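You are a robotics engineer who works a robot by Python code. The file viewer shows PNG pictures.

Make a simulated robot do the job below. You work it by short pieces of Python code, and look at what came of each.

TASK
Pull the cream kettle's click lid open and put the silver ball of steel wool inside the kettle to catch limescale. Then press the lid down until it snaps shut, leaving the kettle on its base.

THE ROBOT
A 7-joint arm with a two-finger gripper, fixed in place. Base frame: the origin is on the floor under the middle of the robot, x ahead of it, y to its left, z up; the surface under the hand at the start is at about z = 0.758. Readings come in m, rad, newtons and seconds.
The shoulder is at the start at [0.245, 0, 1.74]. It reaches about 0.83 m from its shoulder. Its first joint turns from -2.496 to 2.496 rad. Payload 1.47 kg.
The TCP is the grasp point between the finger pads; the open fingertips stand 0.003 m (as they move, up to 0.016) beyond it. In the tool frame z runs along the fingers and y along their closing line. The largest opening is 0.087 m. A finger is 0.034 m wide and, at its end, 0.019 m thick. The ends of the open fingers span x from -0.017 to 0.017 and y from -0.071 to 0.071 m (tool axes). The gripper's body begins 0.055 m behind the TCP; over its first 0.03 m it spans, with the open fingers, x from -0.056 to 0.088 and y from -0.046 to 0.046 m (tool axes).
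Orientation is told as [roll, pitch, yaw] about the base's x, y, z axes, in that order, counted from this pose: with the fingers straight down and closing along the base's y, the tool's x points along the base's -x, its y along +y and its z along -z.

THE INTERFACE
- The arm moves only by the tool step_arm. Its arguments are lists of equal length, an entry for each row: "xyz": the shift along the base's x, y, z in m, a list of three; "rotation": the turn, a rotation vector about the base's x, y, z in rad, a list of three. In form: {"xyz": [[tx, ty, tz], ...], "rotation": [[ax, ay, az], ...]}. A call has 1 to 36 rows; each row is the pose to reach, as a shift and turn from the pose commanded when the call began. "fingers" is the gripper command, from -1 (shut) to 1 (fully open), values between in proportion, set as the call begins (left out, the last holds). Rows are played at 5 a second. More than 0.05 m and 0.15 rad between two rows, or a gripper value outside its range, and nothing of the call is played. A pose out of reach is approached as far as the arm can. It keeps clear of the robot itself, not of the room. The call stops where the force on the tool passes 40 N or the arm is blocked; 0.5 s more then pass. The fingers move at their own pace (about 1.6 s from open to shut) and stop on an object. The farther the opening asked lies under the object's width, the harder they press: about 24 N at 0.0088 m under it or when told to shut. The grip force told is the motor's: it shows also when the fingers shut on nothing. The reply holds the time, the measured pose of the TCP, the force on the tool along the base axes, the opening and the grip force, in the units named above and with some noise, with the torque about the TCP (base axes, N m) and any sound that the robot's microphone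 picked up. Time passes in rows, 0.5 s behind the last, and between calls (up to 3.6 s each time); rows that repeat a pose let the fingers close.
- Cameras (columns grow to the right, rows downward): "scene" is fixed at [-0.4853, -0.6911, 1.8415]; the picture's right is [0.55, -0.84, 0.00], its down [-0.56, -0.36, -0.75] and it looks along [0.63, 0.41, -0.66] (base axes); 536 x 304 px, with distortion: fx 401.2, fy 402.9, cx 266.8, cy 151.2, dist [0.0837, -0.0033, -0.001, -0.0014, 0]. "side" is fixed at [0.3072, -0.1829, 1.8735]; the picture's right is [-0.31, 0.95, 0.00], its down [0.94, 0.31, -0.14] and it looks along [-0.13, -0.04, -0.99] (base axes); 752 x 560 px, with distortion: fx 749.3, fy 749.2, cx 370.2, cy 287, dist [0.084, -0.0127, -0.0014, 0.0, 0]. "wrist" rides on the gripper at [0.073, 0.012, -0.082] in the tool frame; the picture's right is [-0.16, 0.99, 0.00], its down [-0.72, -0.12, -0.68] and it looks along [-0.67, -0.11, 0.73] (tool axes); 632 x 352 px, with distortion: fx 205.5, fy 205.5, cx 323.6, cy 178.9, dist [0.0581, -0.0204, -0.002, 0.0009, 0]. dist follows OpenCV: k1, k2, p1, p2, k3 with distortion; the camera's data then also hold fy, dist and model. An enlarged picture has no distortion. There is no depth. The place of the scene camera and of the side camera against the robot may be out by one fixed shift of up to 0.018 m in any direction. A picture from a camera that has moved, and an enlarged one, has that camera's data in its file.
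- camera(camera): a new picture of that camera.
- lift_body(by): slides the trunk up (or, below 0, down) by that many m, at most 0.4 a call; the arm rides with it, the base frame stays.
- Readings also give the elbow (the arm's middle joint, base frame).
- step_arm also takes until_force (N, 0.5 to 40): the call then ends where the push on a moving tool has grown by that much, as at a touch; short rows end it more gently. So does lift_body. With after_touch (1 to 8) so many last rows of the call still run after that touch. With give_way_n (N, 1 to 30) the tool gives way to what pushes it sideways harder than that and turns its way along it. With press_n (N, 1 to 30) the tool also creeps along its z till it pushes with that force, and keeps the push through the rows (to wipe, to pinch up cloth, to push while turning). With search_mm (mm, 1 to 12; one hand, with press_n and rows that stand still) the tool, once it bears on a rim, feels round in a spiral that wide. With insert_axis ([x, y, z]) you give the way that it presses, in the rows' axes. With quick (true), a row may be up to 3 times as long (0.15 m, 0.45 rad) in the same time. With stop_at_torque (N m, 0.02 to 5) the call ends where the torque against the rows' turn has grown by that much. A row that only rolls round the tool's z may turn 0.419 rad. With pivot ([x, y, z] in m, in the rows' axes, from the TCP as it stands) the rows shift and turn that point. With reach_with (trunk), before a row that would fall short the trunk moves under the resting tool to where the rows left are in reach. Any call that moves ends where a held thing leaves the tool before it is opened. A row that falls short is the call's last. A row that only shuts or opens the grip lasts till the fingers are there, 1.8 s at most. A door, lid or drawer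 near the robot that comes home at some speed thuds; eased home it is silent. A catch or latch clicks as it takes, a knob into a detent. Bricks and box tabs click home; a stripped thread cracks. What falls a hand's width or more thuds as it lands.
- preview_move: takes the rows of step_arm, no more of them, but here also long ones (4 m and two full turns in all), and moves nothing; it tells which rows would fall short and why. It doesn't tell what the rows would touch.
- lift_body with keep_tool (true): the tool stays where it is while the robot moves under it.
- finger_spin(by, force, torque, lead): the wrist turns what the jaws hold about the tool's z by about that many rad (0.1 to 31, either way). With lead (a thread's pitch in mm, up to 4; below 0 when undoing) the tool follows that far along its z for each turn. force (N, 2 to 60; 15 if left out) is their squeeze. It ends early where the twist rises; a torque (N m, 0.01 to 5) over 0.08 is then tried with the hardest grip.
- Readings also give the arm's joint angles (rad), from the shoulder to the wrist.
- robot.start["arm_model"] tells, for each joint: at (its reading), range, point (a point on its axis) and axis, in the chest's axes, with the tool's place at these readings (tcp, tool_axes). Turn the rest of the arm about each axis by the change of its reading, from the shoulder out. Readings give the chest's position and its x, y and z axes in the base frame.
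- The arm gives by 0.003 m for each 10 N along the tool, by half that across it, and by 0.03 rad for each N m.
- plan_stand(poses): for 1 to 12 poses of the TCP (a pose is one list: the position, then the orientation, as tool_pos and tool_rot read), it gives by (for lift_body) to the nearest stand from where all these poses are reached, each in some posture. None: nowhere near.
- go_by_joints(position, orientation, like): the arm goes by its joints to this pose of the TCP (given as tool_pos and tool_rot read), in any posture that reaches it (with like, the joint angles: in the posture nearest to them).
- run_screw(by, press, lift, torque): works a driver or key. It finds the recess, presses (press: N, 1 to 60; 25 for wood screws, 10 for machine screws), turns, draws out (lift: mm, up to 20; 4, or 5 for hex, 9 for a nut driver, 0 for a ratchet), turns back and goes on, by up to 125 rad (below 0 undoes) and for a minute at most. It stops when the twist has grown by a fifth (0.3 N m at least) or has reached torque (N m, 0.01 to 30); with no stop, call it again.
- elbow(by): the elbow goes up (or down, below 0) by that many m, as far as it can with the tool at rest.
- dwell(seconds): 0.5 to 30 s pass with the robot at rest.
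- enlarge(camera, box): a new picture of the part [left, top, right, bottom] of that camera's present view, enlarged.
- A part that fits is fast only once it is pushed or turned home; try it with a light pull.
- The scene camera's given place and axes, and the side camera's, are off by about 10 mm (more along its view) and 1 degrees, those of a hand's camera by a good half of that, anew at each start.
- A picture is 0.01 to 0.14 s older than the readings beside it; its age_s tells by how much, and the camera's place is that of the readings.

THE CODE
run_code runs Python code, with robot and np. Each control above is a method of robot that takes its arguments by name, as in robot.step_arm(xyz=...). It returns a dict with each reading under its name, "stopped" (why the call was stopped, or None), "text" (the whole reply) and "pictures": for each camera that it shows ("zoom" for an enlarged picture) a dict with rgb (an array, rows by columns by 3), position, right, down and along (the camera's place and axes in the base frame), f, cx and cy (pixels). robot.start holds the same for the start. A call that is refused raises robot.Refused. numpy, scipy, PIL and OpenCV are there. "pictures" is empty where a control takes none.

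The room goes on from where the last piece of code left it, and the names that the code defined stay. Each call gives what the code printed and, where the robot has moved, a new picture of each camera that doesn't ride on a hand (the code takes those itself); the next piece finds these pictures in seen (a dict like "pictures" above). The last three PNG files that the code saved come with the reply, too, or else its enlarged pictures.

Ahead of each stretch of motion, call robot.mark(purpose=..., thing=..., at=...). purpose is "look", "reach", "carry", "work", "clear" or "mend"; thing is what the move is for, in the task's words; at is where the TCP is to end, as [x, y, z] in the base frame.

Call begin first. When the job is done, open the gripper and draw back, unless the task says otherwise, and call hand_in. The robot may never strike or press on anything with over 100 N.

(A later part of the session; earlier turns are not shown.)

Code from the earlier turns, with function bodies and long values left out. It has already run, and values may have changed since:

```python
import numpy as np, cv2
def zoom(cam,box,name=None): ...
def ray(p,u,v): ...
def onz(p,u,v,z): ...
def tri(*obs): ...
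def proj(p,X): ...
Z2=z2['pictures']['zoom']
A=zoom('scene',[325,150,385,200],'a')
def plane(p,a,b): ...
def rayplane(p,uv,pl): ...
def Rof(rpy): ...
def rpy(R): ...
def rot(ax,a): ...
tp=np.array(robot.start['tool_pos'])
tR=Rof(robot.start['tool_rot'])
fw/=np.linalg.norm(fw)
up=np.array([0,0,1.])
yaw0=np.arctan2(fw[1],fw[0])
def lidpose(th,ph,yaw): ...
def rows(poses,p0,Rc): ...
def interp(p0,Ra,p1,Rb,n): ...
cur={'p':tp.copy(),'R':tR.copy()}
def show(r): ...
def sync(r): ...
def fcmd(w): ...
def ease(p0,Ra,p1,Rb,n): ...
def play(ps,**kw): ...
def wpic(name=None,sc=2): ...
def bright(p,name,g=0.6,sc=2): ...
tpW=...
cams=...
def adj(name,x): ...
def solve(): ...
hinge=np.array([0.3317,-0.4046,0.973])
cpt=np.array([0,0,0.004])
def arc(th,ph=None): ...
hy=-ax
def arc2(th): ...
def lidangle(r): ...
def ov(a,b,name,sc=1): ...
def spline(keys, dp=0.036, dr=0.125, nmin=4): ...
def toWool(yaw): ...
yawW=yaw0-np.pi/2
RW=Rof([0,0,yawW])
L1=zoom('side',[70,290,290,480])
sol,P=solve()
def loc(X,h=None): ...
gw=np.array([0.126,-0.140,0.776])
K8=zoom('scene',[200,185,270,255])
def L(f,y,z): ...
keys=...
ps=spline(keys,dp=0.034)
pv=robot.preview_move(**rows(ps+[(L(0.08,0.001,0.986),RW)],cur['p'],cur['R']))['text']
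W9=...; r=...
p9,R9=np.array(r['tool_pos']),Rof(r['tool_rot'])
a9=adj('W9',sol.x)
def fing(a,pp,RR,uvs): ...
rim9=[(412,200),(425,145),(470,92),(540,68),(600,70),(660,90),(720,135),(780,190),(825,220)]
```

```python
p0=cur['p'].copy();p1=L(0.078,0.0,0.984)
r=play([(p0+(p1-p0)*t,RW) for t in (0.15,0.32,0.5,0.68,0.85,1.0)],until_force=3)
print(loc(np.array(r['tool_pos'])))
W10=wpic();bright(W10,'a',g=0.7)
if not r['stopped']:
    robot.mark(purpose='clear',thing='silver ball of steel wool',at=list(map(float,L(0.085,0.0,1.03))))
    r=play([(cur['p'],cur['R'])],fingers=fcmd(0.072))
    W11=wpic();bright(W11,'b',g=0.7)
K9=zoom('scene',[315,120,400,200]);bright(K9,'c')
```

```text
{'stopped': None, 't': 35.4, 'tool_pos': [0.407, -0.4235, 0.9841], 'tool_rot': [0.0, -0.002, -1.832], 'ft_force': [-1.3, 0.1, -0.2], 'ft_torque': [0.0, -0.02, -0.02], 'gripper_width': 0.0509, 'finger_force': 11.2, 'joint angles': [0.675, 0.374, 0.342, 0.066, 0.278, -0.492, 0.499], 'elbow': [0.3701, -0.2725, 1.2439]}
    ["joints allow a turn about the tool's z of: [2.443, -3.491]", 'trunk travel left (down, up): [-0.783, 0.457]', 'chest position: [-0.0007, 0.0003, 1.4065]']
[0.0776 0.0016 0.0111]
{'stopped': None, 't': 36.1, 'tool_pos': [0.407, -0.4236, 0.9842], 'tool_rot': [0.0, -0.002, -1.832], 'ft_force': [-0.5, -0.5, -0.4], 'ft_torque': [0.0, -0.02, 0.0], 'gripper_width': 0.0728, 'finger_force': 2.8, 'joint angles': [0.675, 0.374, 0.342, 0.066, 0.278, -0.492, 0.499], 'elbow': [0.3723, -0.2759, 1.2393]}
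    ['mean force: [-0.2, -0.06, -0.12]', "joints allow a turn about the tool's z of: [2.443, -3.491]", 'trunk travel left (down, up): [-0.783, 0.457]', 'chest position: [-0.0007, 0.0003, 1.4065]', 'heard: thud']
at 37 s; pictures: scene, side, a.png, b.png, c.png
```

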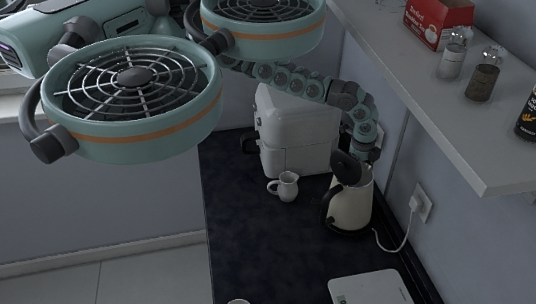

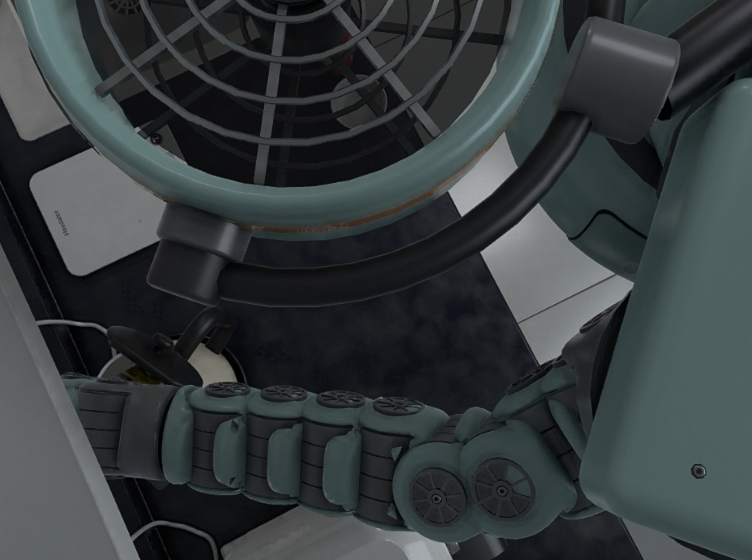

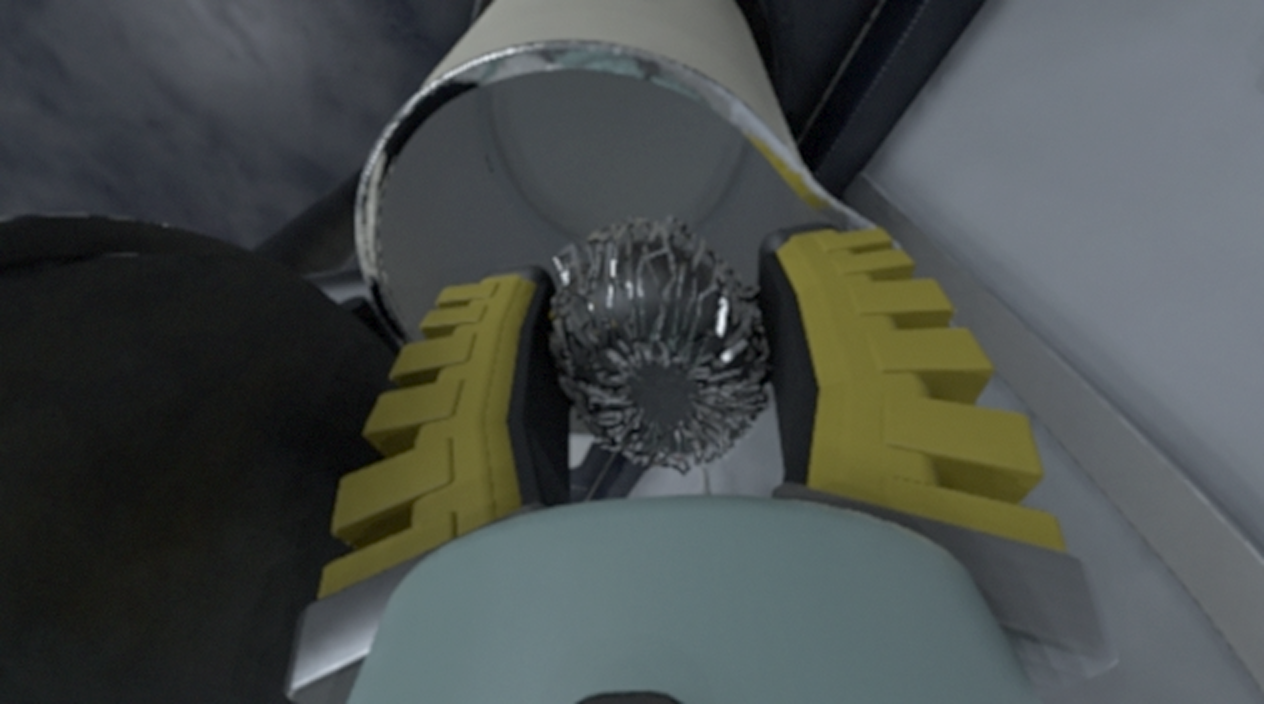

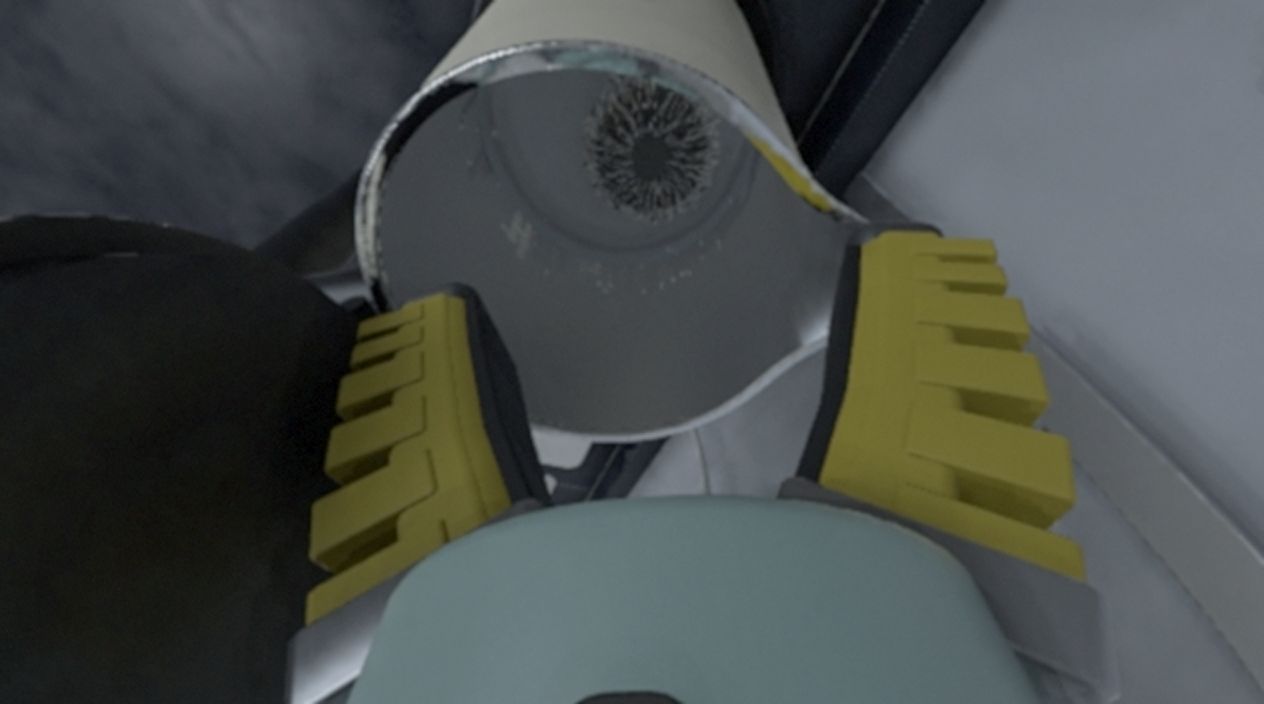

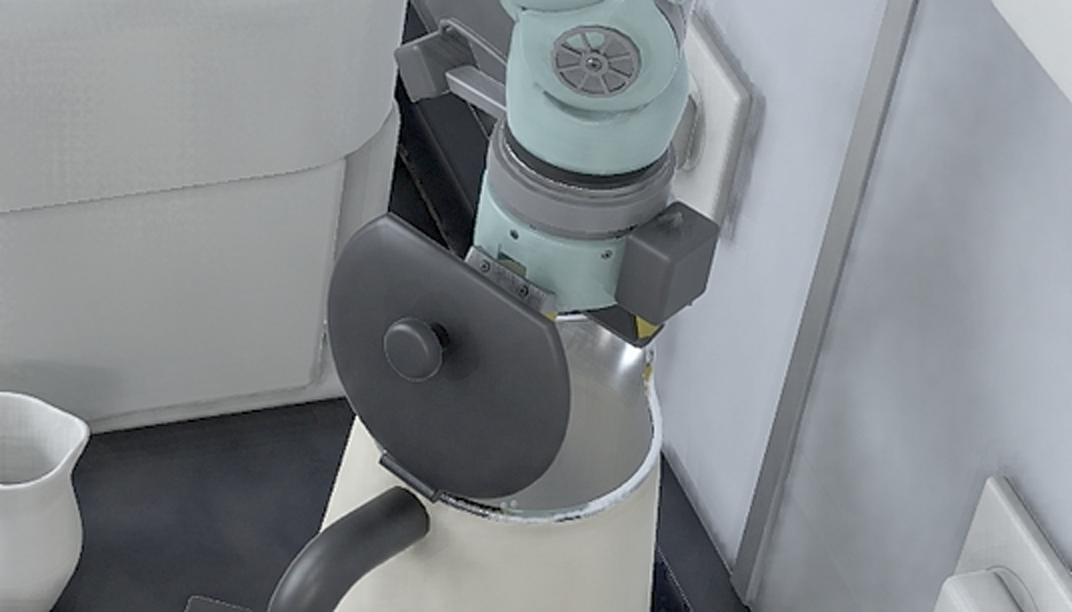

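```python
yaw2=yaw0-0.025
fw2=np.array([np.cos(yaw2),np.sin(yaw2),0]);ax2=np.cross(fw2,up);hy2=-ax2
hinge2=hinge+0.0016*hy-0.0005*fw
thO=1.435
def arc3(th,ph=None):
    ph=0.88*max(th,0) if ph is None else ph
    R=rot(ax2,ph)@Rof([0,0,yaw2])
    return hinge2+rot(ax2,th)@(0.075*fw2+0.0205*up)-R@cpt,R
pg,Rg2=arc3(thO);print(loc(pg),loc(P['o_knob']))
pre=pg-0.03*Rg2[:,2]
def RR(ph,yaw): return rot(ax2,ph)@Rof([0,0,yaw])
keys=[(cur['p'],cur['R']),(L(0.087,0.001,1.04),RW),(L(0.082,0.002,1.10),RR(0.08,yawW+0.25)),(L(0.035,0.003,1.125),RR(0.45,yawW+0.85)),(L(-0.03,0.003,1.112),RR(0.9,yaw2-0.25)),(L(-0.052,0.002,1.08),RR(1.17,yaw2)),(pre,Rg2)]
ps=spline(keys,dp=0.03)
# clearance of the fingers/camera from the open lid
lidpts=np.array([hinge2+rot(ax2,thO)@((0.0617+rr*np.cos(a))*fw2+hh*up)+rr*np.sin(a)*hy2 for a in np.linspace(0,6.28,60) for rr in (0.06,0.045,0.03,0.015) for hh in (-0.009,0.004) if 0.0617+rr*np.cos(a)<0.106]+[P['o_knob']+0.012*(np.cos(a)*hy2+np.sin(a)*up) for a in np.linspace(0,6.28,12)])
def boxd(Q,lo,hi): return np.linalg.norm(np.maximum(np.maximum(np.array(lo)-Q,Q-np.array(hi)),0),axis=1).min()
for i,(p,R) in enumerate(ps):
    Q=(lidpts-p)@R;wy=0.063 if i<3 else 0.054
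    print(i,loc(p),round(boxd(Q,[-.017,-wy,-.055],[.017,wy,.014]),3),round(boxd(Q,[-.056,-.046,-.11],[.092,.046,-.055]),3))
print(robot.preview_move(**rows(ps+[(pg,Rg2)]+[arc3(t) for t in np.arange(1.3,-0.1,-0.15)],cur['p'],cur['R']))['text'])
```

```text
[-0.0145  0.0019  0.0783] [-0.0143  0.0015  0.0774]
0 [0.0809 0.0002 0.0223] 0.0 0.011
1 [0.0853 0.0007 0.0448] 0.001 0.016
2 [0.0869 0.001  0.0728] 0.0 0.029
3 [0.0852 0.0014 0.1051] 0.006 0.055
4 [0.0821 0.002  0.1268] 0.008 0.072
5 [0.0777 0.0024 0.1344] 0.01 0.074
6 [0.0712 0.0027 0.1407] 0.013 0.076
7 [0.0632 0.0028 0.1456] 0.014 0.079
8 [0.0541 0.0029 0.1492] 0.016 0.081
9 [0.0444 0.0029 0.1513] 0.018 0.084
10 [0.0347 0.003  0.152 ] 0.018 0.086
11 [0.0236 0.0031 0.1514] 0.019 0.087
12 [0.0106 0.0032 0.1498] 0.022 0.09
13 [-0.0031  0.0033  0.1473] 0.026 0.092
14 [-0.0161  0.0032  0.144 ] 0.031 0.095
15 [-0.0272  0.0031  0.1402] 0.031 0.098
16 [-0.0365  0.0028  0.1351] 0.031 0.099
17 [-0.0456  0.0023  0.1261] 0.031 0.1
18 [-0.0514  0.002   0.1133] 0.03 0.099
19 [-0.0491  0.0022  0.0986] 0.022 0.091
20 [-0.043   0.0027  0.0874] 0.013 0.082
every row is in reach
at 37 s; pictures: scene, side
```

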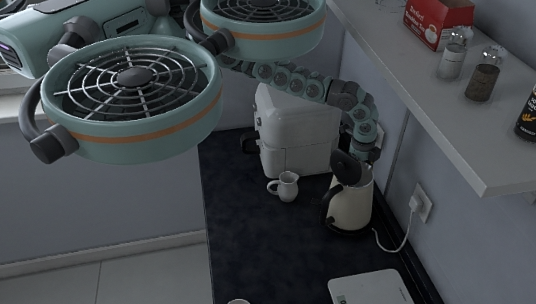

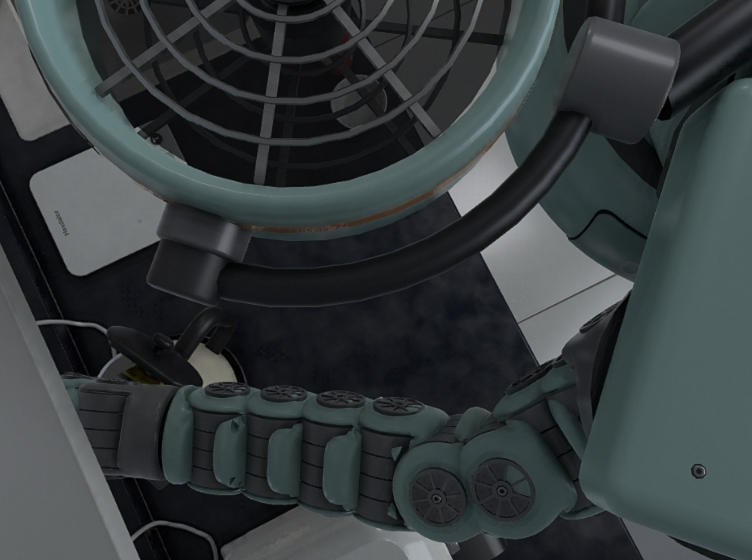

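```python
keys=[(cur['p'],cur['R']),(L(0.095,0.001,1.035),RW),(L(0.09,0.002,1.10),RR(0.1,yawW+0.28)),(L(0.038,0.003,1.13),RR(0.48,yawW+0.88)),(L(-0.028,0.003,1.113),RR(0.92,yaw2-0.25)),(L(-0.05,0.002,1.08),RR(1.17,yaw2)),(pre,Rg2)]
ps=spline(keys,dp=0.03)
print([round(float(boxd((lidpts-p)@R,[-.017,-.058,-.055],[.017,.058,.014])),3) for p,R in ps])
pv=robot.preview_move(**rows(ps,cur['p'],cur['R']))['text'];print(pv)
if pv.startswith('every'):
    robot.mark(purpose='reach',thing="knob of the kettle's click lid",at=list(map(float,pg)))
    r=play(ps,fingers=fcmd(0.046))
    W12=zoom('wrist',[200,20,450,230]);bright(W12,'a',g=0.6)
    cams['W12']=(W12,'12');tpW['12']=(np.array(r['tool_pos']),Rof(r['tool_rot']))
    print(proj(adj('W12',sol.x),P['o_knob'])*2)
    N1=zoom('side',[70,290,290,480]);bright(N1,'b',sc=1.5);ov(L1,N1,'c',1.5)
```

```text
[0.006, 0.012, 0.013, 0.01, 0.011, 0.012, 0.012, 0.016, 0.019, 0.021, 0.02, 0.02, 0.023, 0.026, 0.031, 0.031, 0.03, 0.03, 0.028, 0.021, 0.013]
every row is in reach
{'stopped': None, 't': 41.2, 'tool_pos': [0.2921, -0.3893, 1.0601], 'tool_rot': [-0.022, -1.262, -0.273], 'ft_force': [-0.4, 0.2, 0.8], 'ft_torque': [0.0, 0.01, -0.04], 'gripper_width': 0.0477, 'finger_force': 4.3, 'joint angles': [1.717, 0.15, 0.258, 0.269, 1.723, -0.552, -1.595], 'elbow': [0.1241, -0.1707, 1.1329]}
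    ["joints allow a turn about the tool's z of: [4.887, -1.396]", 'trunk travel left (down, up): [-0.783, 0.457]', 'chest position: [-0.0007, 0.0003, 1.4071]']
[[630.7598 394.5656]]
at 41 s; pictures: scene, side, a.png, b.png, c.png
```

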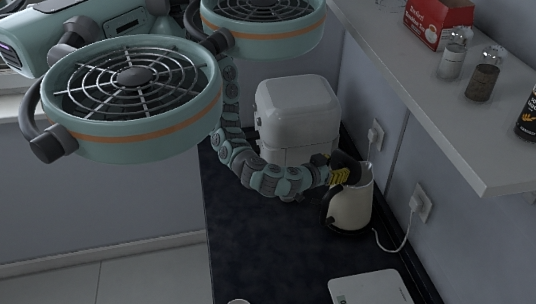

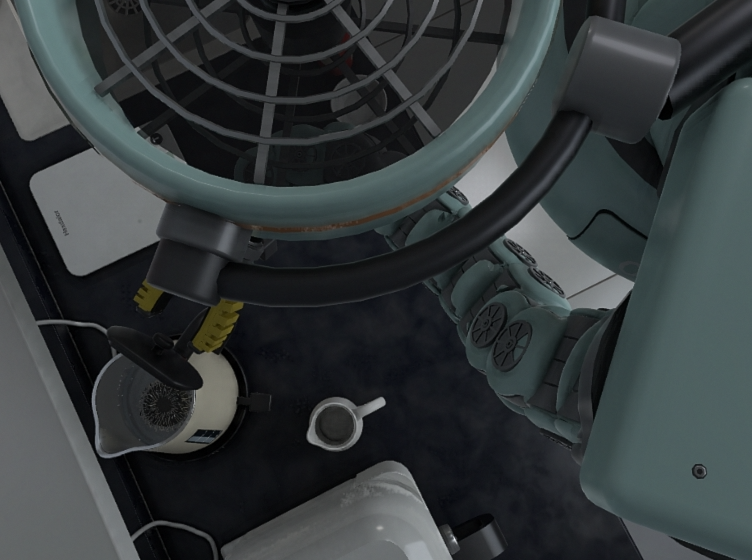

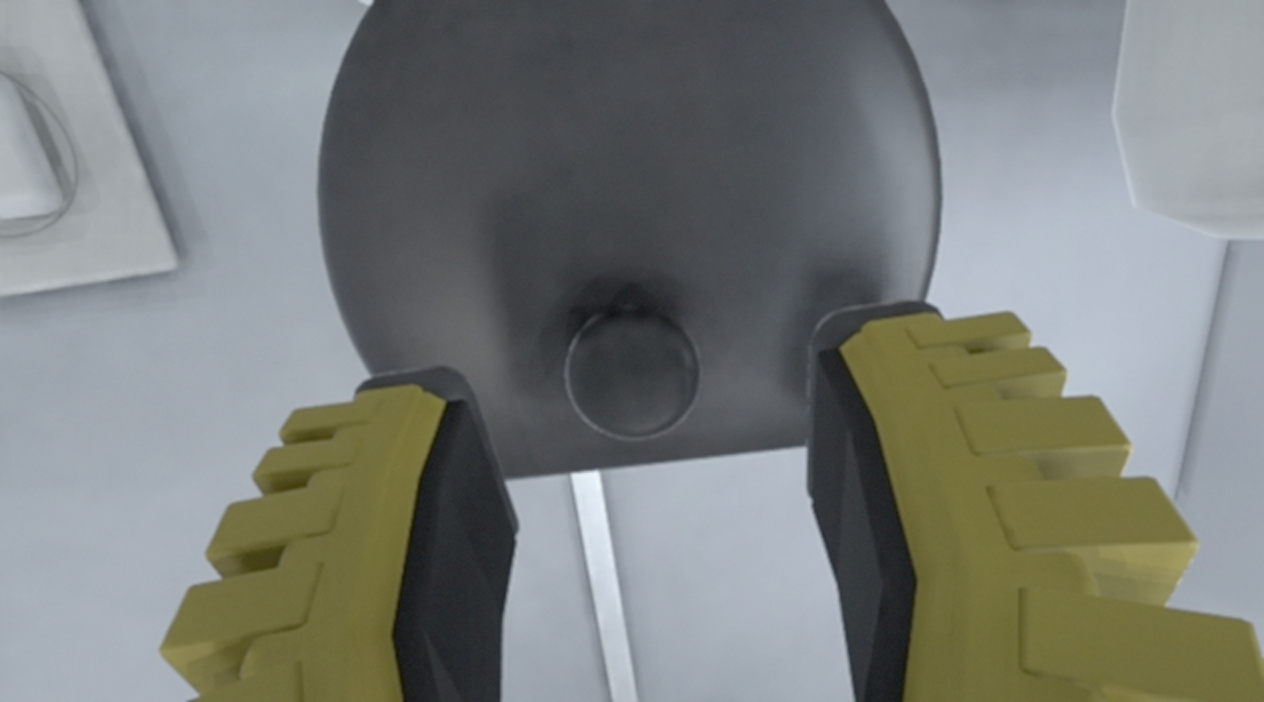

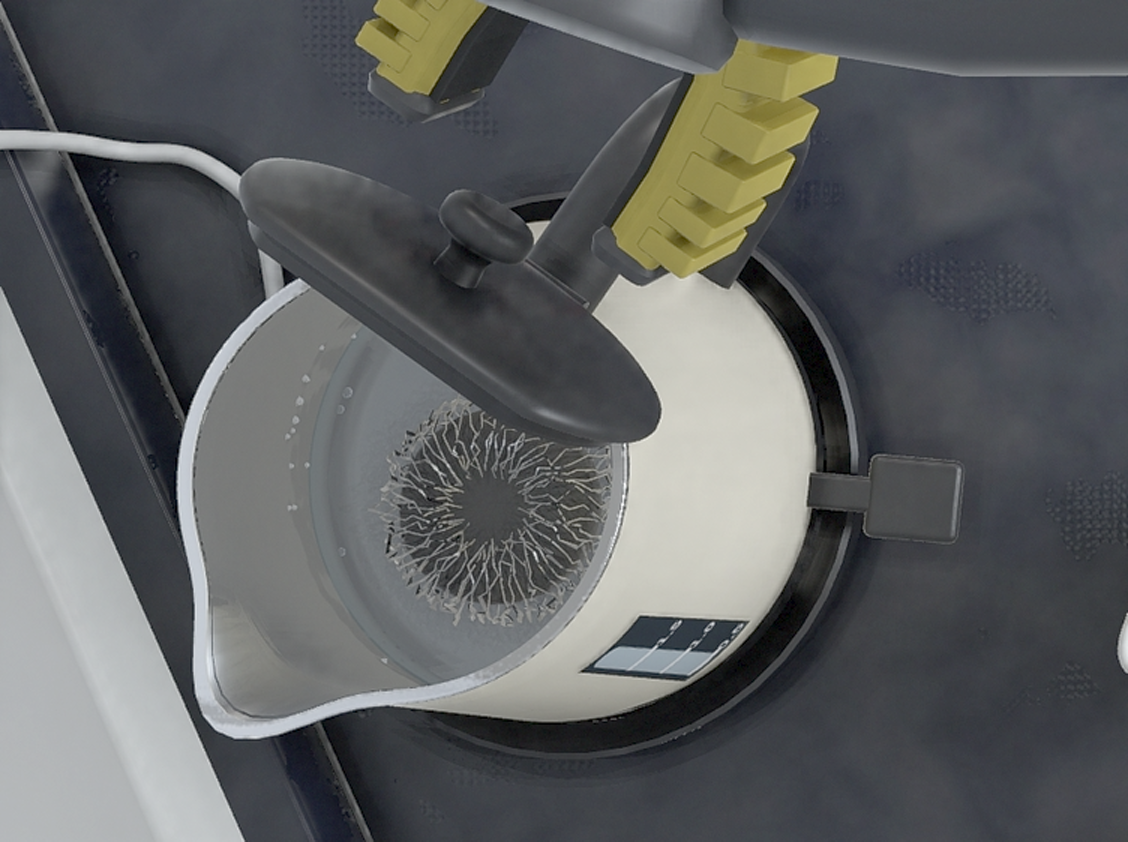

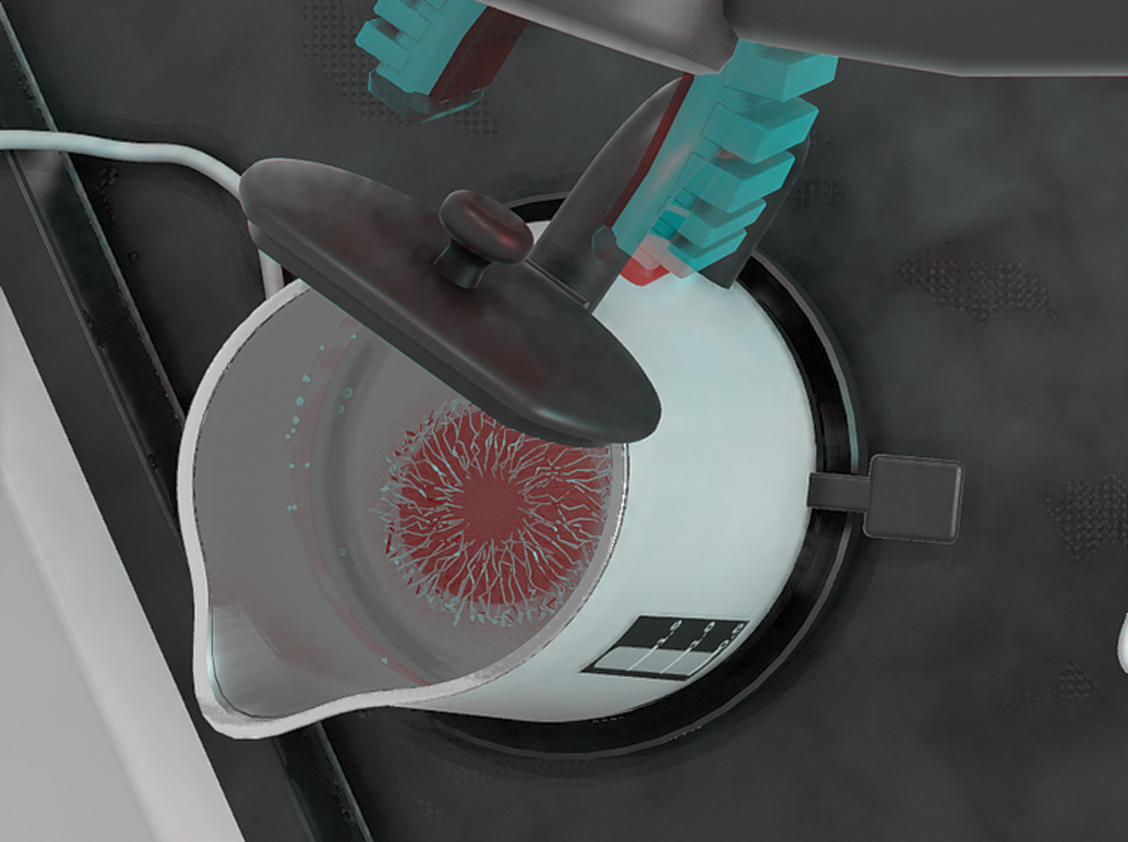

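```python
off=np.array([0,0,-0.001])
p0=cur['p'].copy()
r=play([(p0+(pg+off-p0)*t,Rg2) for t in (0.25,0.55,0.82,1.0)])
ok=not r['stopped']
if ok:
    r=play([(cur['p'],cur['R'])],fingers=-1)
    ok=0.012<r['gripper_width']<0.022 and np.linalg.norm(r['ft_force'])<7
W13=zoom('wrist',[200,20,450,230]);bright(W13,'a',g=0.6)
if ok:
    robot.mark(purpose='work',thing="press the kettle's lid down until it snaps shut",at=list(map(float,arc3(0)[0])))
    ps=[]
    for t in (1.38,1.29,1.18,1.07,0.96,0.85,0.74,0.63,0.52,0.41,0.31,0.22,0.15):
        p,R=arc3(t);ps.append((p+off*t/thO,R))
    r=play(ps,until_force=6)
    W14=zoom('wrist',[200,20,450,230]);bright(W14,'b',g=0.6)
N2=zoom('scene',[300,140,400,250]);bright(N2,'c')
```

```text
{'stopped': None, 't': 42.4, 'tool_pos': [0.3195, -0.3999, 1.0496], 'tool_rot': [-0.014, -1.258, -0.279], 'ft_force': [0.5, 0.3, -0.4], 'ft_torque': [0.0, 0.05, -0.01], 'gripper_width': 0.0477, 'finger_force': 4.1, 'joint angles': [1.658, 0.147, 0.232, 0.265, 1.676, -0.525, -1.599], 'elbow': [0.1476, -0.179, 1.1295]}
    ["joints allow a turn about the tool's z of: [4.887, -1.396]", 'trunk travel left (down, up): [-0.783, 0.457]', 'chest position: [-0.0007, 0.0003, 1.4071]']
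{'stopped': None, 't': 43.6, 'tool_pos': [0.3192, -0.4001, 1.0497], 'tool_rot': [-0.006, -1.261, -0.29], 'ft_force': [-0.2, -0.8, -0.1], 'ft_torque': [0.04, -0.04, 0.11], 'gripper_width': 0.0168, 'finger_force': 24.6, 'joint angles': [1.66, 0.148, 0.232, 0.264, 1.676, -0.527, -1.6], 'elbow': [0.1419, -0.1792, 1.1259]}
    ['mean force: [-0.19, -0.22, 0.14]', "joints allow a turn about the tool's z of: [4.887, -1.396]", 'trunk travel left (down, up): [-0.783, 0.457]', 'chest position: [-0.0007, 0.0002, 1.4071]']
{'stopped': None, 't': 48.1, 'tool_pos': [0.4016, -0.4224, 1.0084], 'tool_rot': [-0.001, -0.124, -0.294], 'ft_force': [-0.2, 2.0, 1.0], 'ft_torque': [0.08, 0.13, -0.24], 'gripper_width': 0.0171, 'finger_force': 23.0, 'joint angles': [0.705, 0.278, 0.415, 0.201, 0.637, -0.571, -0.946], 'elbow': [0.322, -0.2596, 1.2201]}
    ["joints allow a turn about the tool's z of: [4.189, -2.094]", 'trunk travel left (down, up): [-0.783, 0.457]', 'chest position: [-0.0007, 0.0004, 1.4071]']
at 48 s; pictures: scene, side, a.png, b.png, c.png
```

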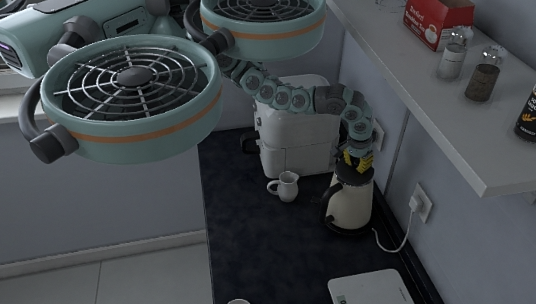

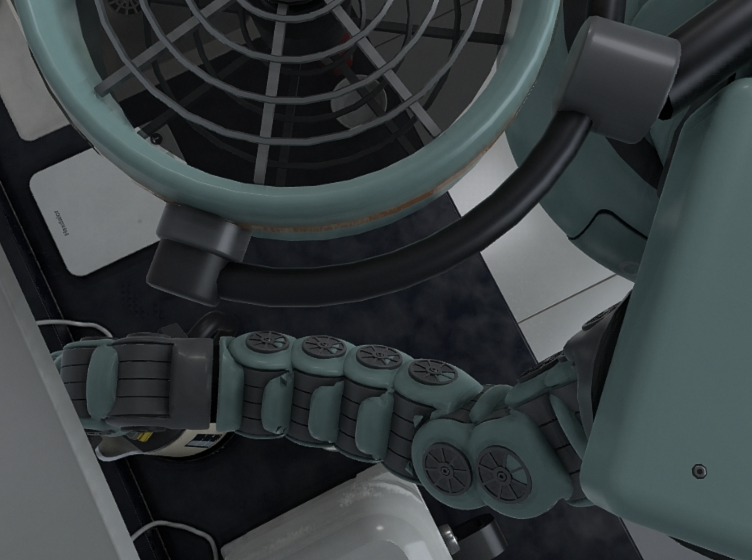

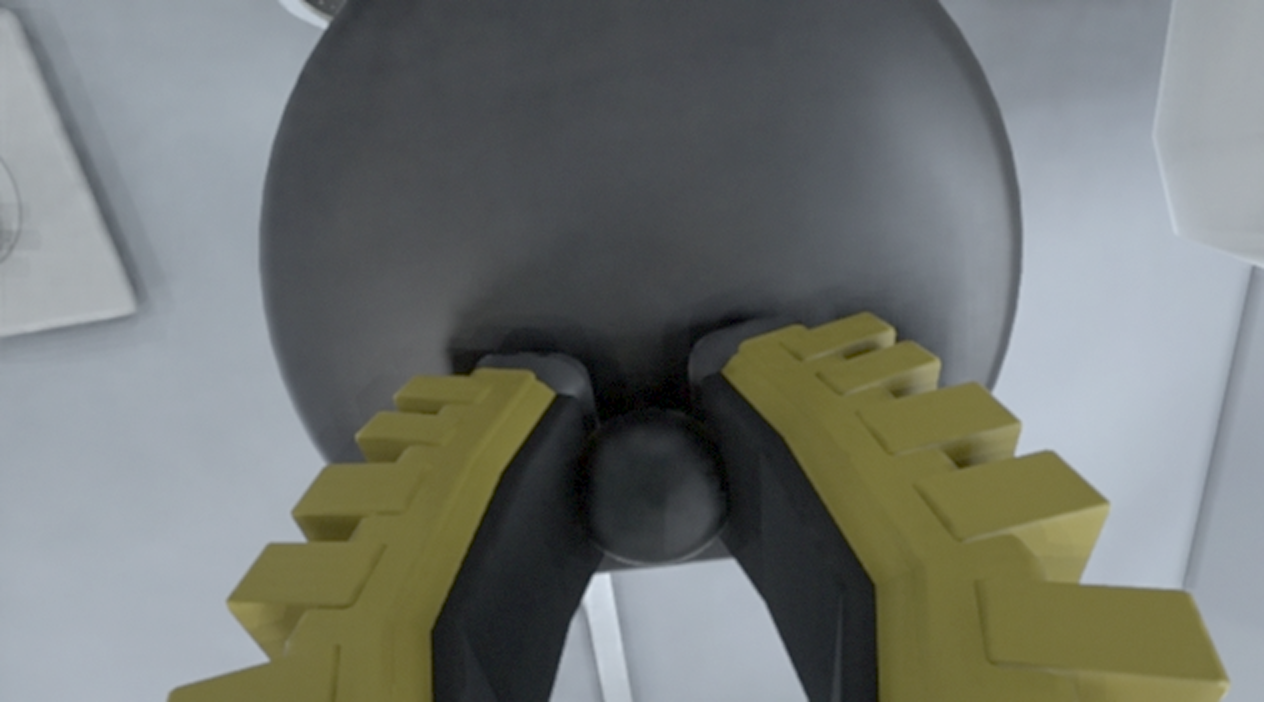

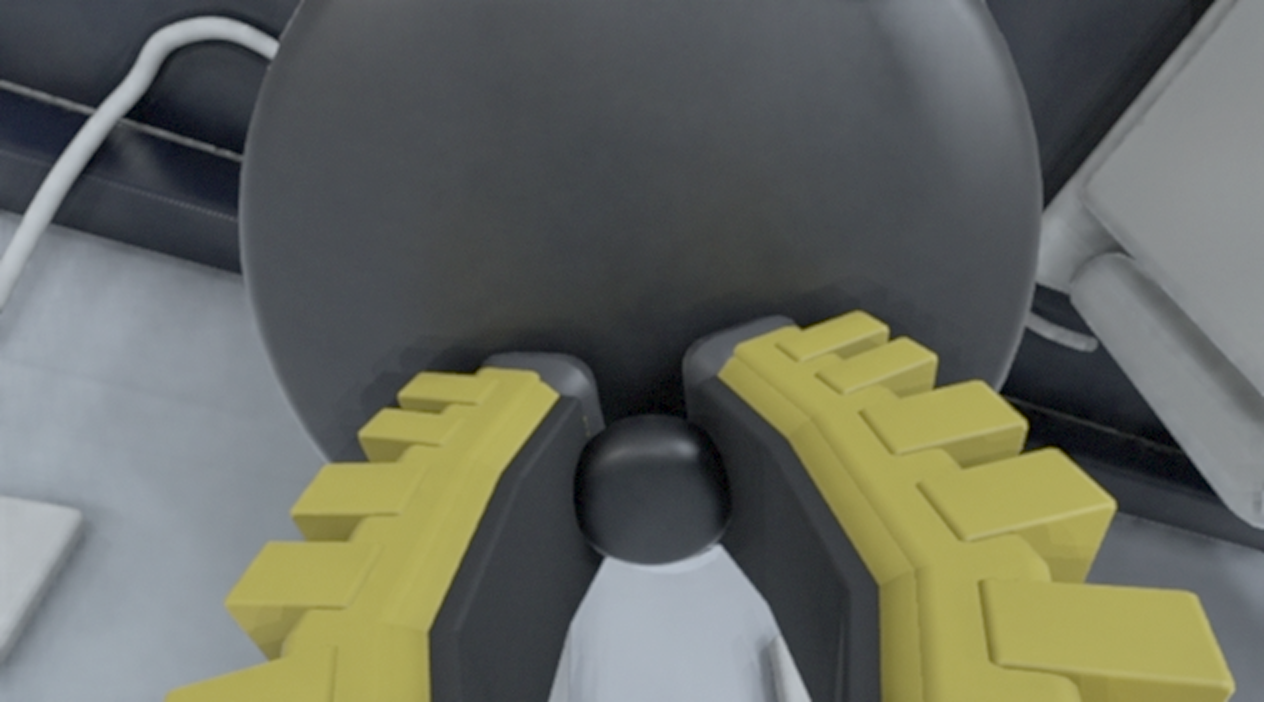

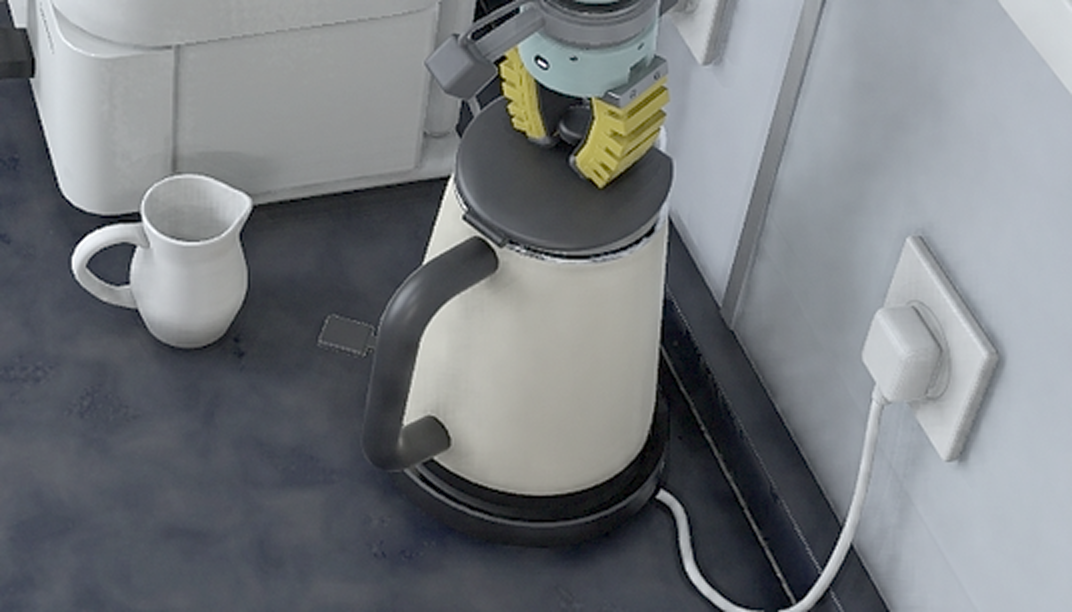

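```python
N2=zoom('scene',[300,140,400,250]);ov(Z2,N2,'a',2.4)
N1=zoom('side',[70,290,290,480]);ov(L1,N1,'b',1.5)
```

```text
at 48 s; pictures: a.png, b.png
```

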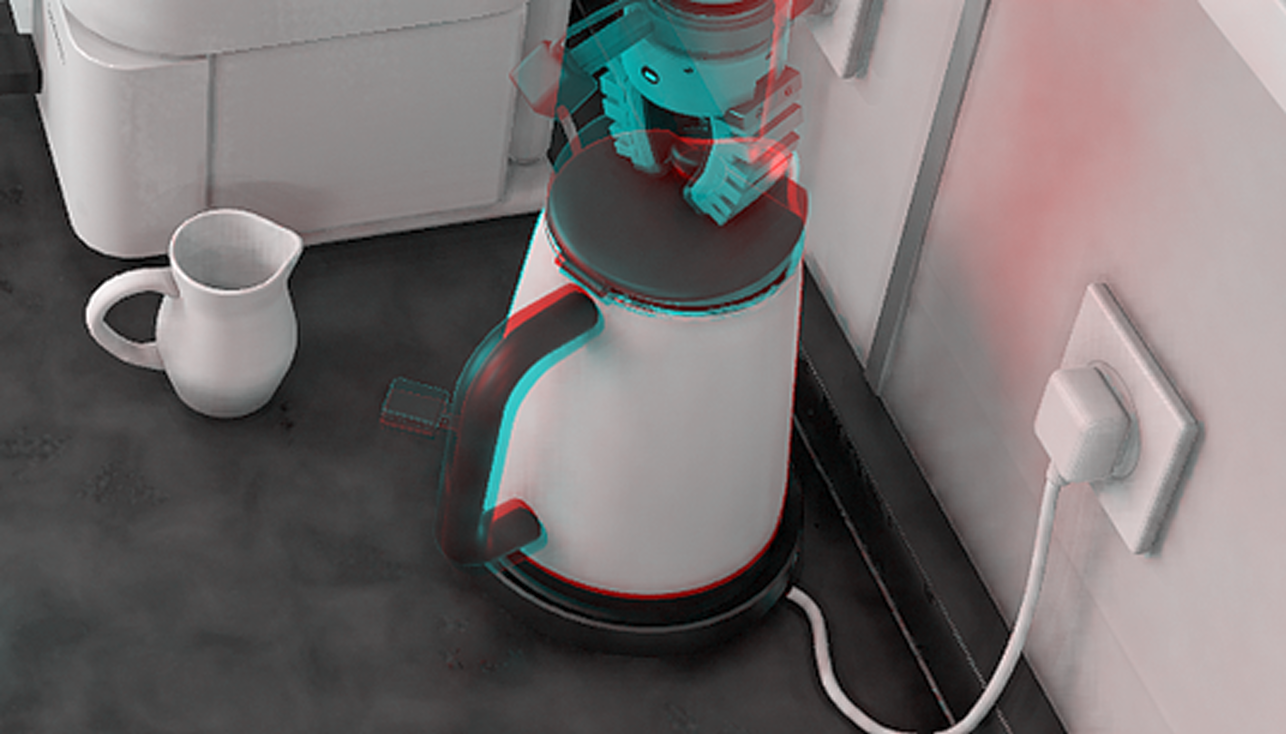

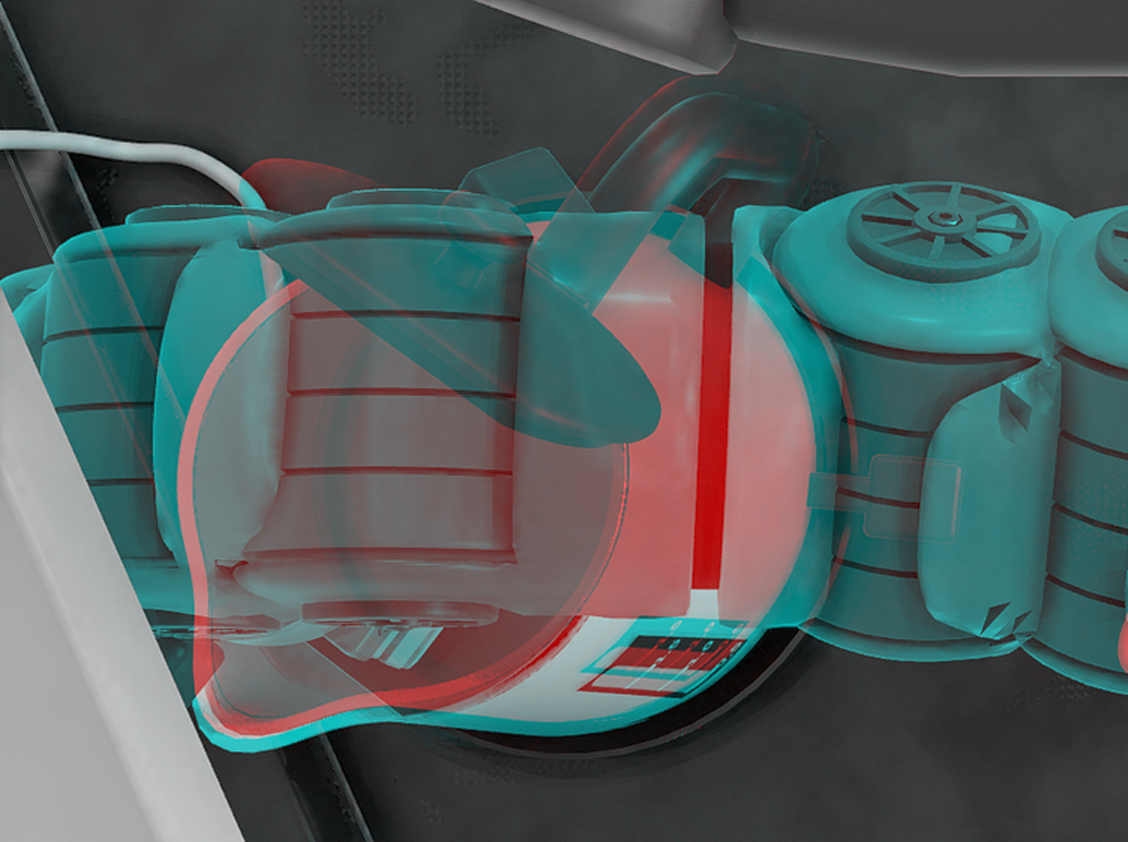

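```python
ps=[]
for i,t in enumerate((0.115,0.08,0.05,0.025,0.0,-0.02,-0.04,-0.06,-0.08)):
    p,R=arc3(max(t,0));p=p+np.array([0,0,0.075*min(t,0)])+min(1,(i+1)/3)*(-0.0025*fw2+0.0008*hy2);ps.append((p,R))
r=play(ps,until_force=18)
W15=zoom('wrist',[200,20,450,230]);bright(W15,'a',g=0.6)
A2=zoom('scene',[325,150,385,200]);bright(A2,'b');ov(A,A2,'c',2.2)
```

```text
{'stopped': None, 't': 50.2, 'tool_pos': [0.4056, -0.4222, 0.9962], 'tool_rot': [-0.009, 0.017, -0.287], 'ft_force': [4.3, 0.6, 10.3], 'ft_torque': [0.2, 0.62, -0.09], 'gripper_width': 0.0174, 'finger_force': 23.5, 'joint angles': [0.667, 0.342, 0.356, 0.12, 0.325, -0.539, -0.998], 'elbow': [0.3669, -0.2668, 1.2356]}
    ["joints allow a turn about the tool's z of: [4.014, -1.92]", 'trunk travel left (down, up): [-0.783, 0.457]', 'chest position: [0.0006, -0.0004, 1.4079]']
at 50 s; pictures: scene, side, a.png, b.png, c.png
```

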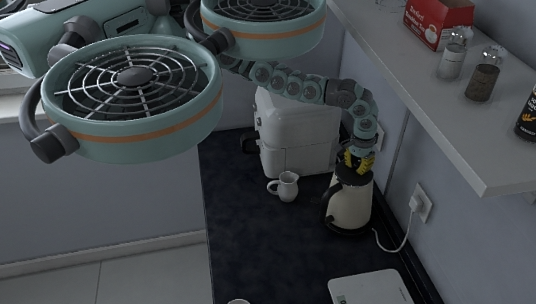

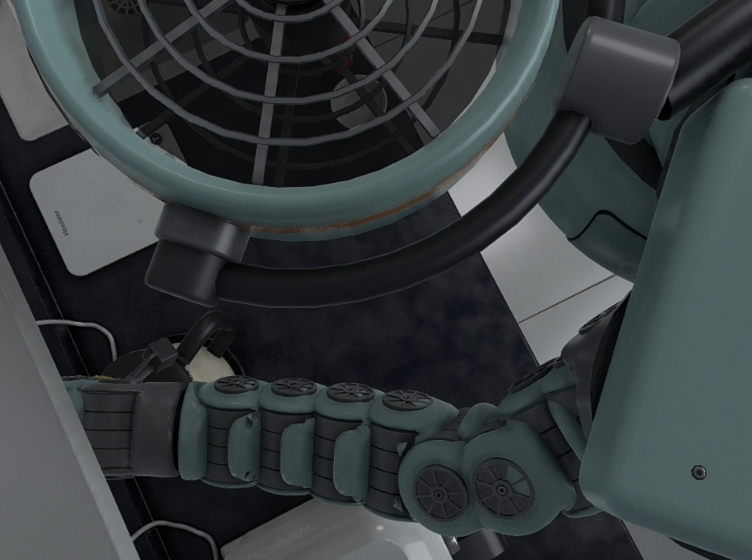

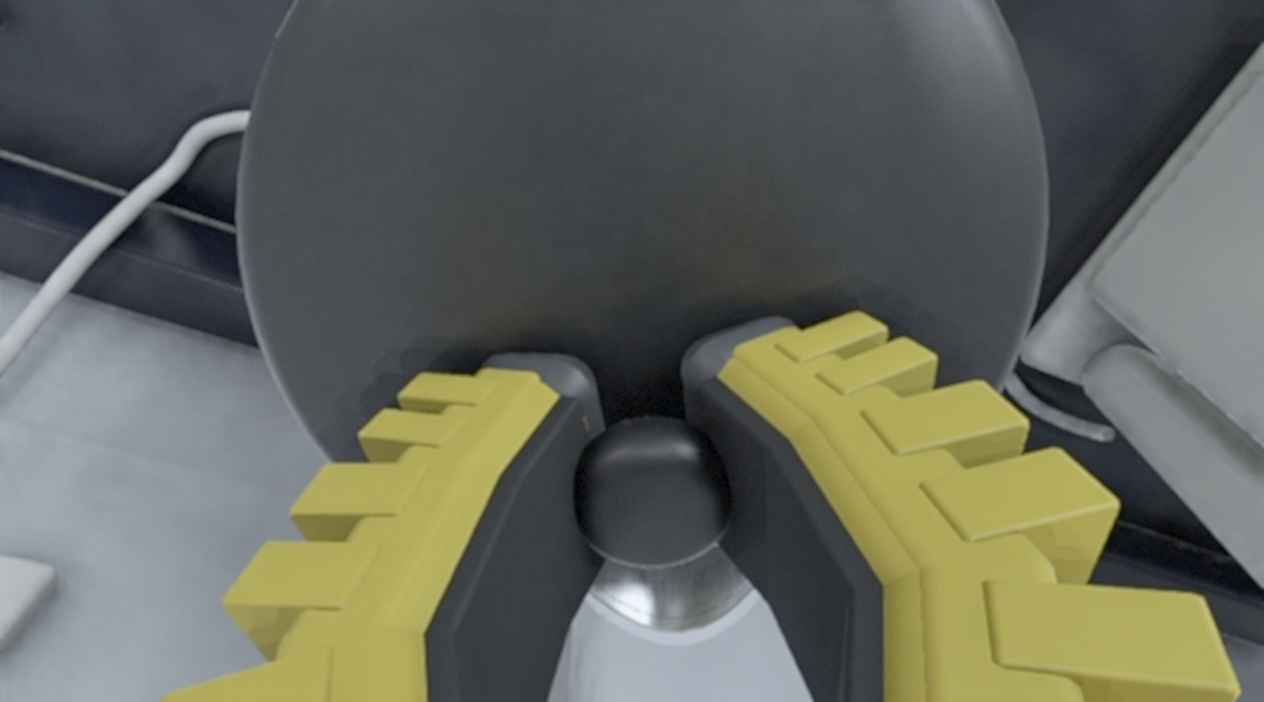

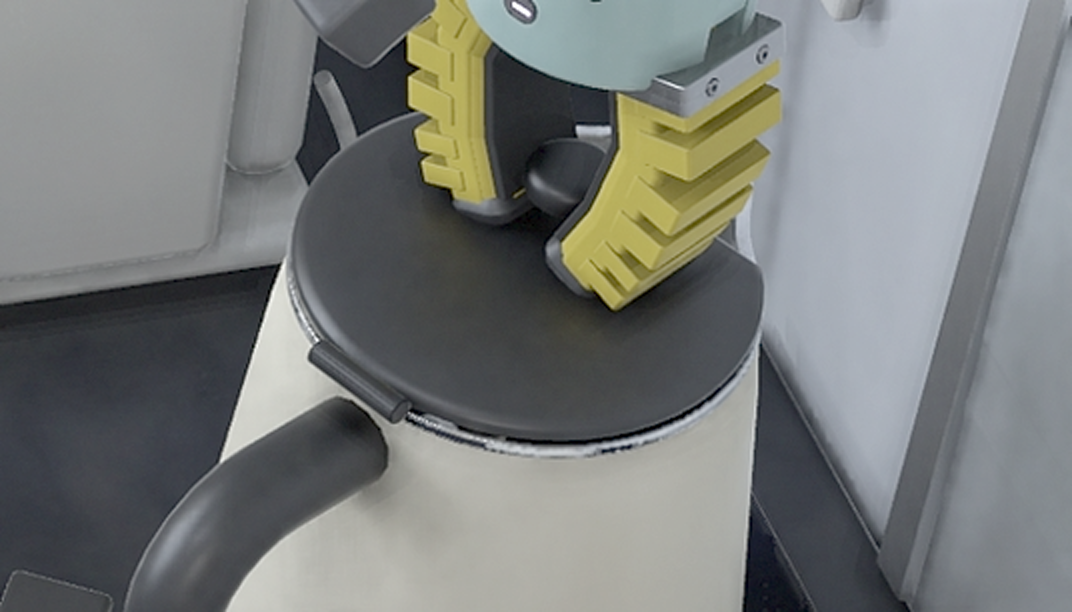

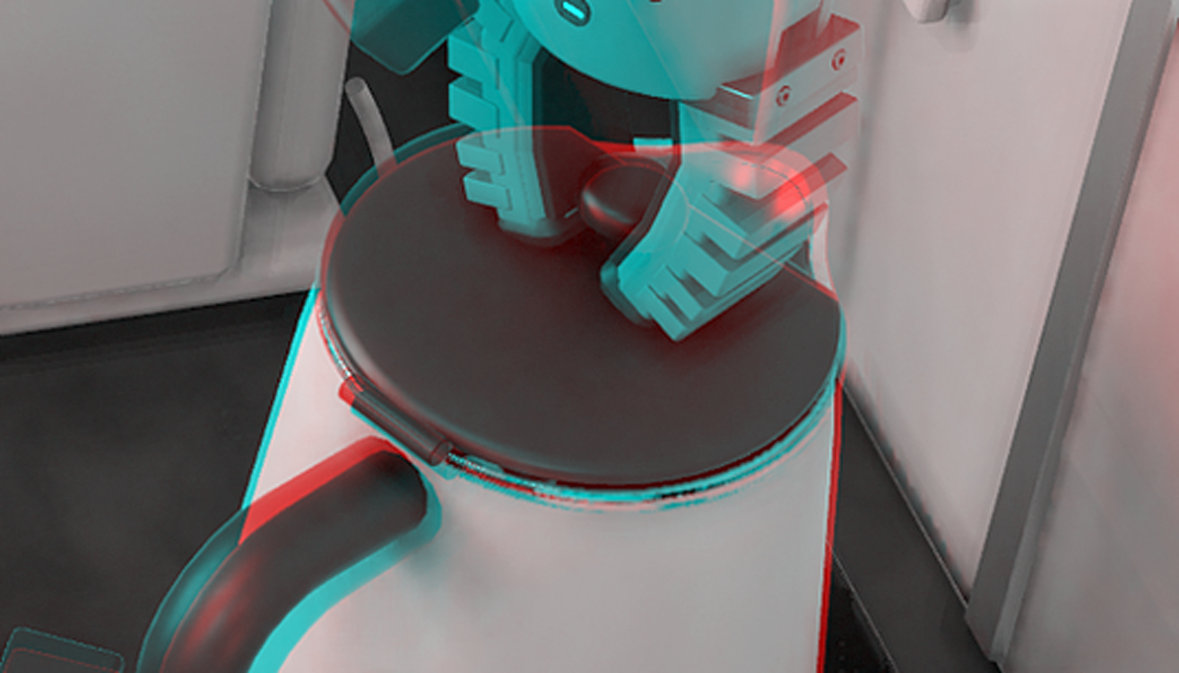

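```python
r=play([(cur['p'],cur['R'])],fingers=fcmd(0.033))
A2=zoom('scene',[325,150,385,200]);bright(A2,'a')
if 'click' not in r['text']:
    p0=cur['p'].copy()
    r=play([(p0-[0,0,d],cur['R']) for d in (0.0015,0.003,0.0045,0.006,0.0075,0.009)],until_force=16)
A2=zoom('scene',[325,150,385,200]);bright(A2,'b')
W15=zoom('wrist',[200,20,450,230]);bright(W15,'c',g=0.6)
```

```text
{'stopped': None, 't': 52.0, 'tool_pos': [0.4054, -0.4229, 0.9971], 'tool_rot': [-0.008, 0.02, -0.285], 'ft_force': [0.8, 0.6, -0.8], 'ft_torque': [-0.04, 0.0, 0.01], 'gripper_width': 0.0343, 'finger_force': 3.8, 'joint angles': [0.668, 0.344, 0.354, 0.119, 0.318, -0.541, -0.998], 'elbow': [0.3673, -0.268, 1.2354]}
    ['mean force: [0.61, -1.2, 0.02]', "joints allow a turn about the tool's z of: [4.014, -2.094]", 'trunk travel left (down, up): [-0.782, 0.458]', 'chest position: [0.0005, -0.0001, 1.4081]', 'heard: click']
at 52 s; pictures: scene, side, a.png, b.png, c.png
```

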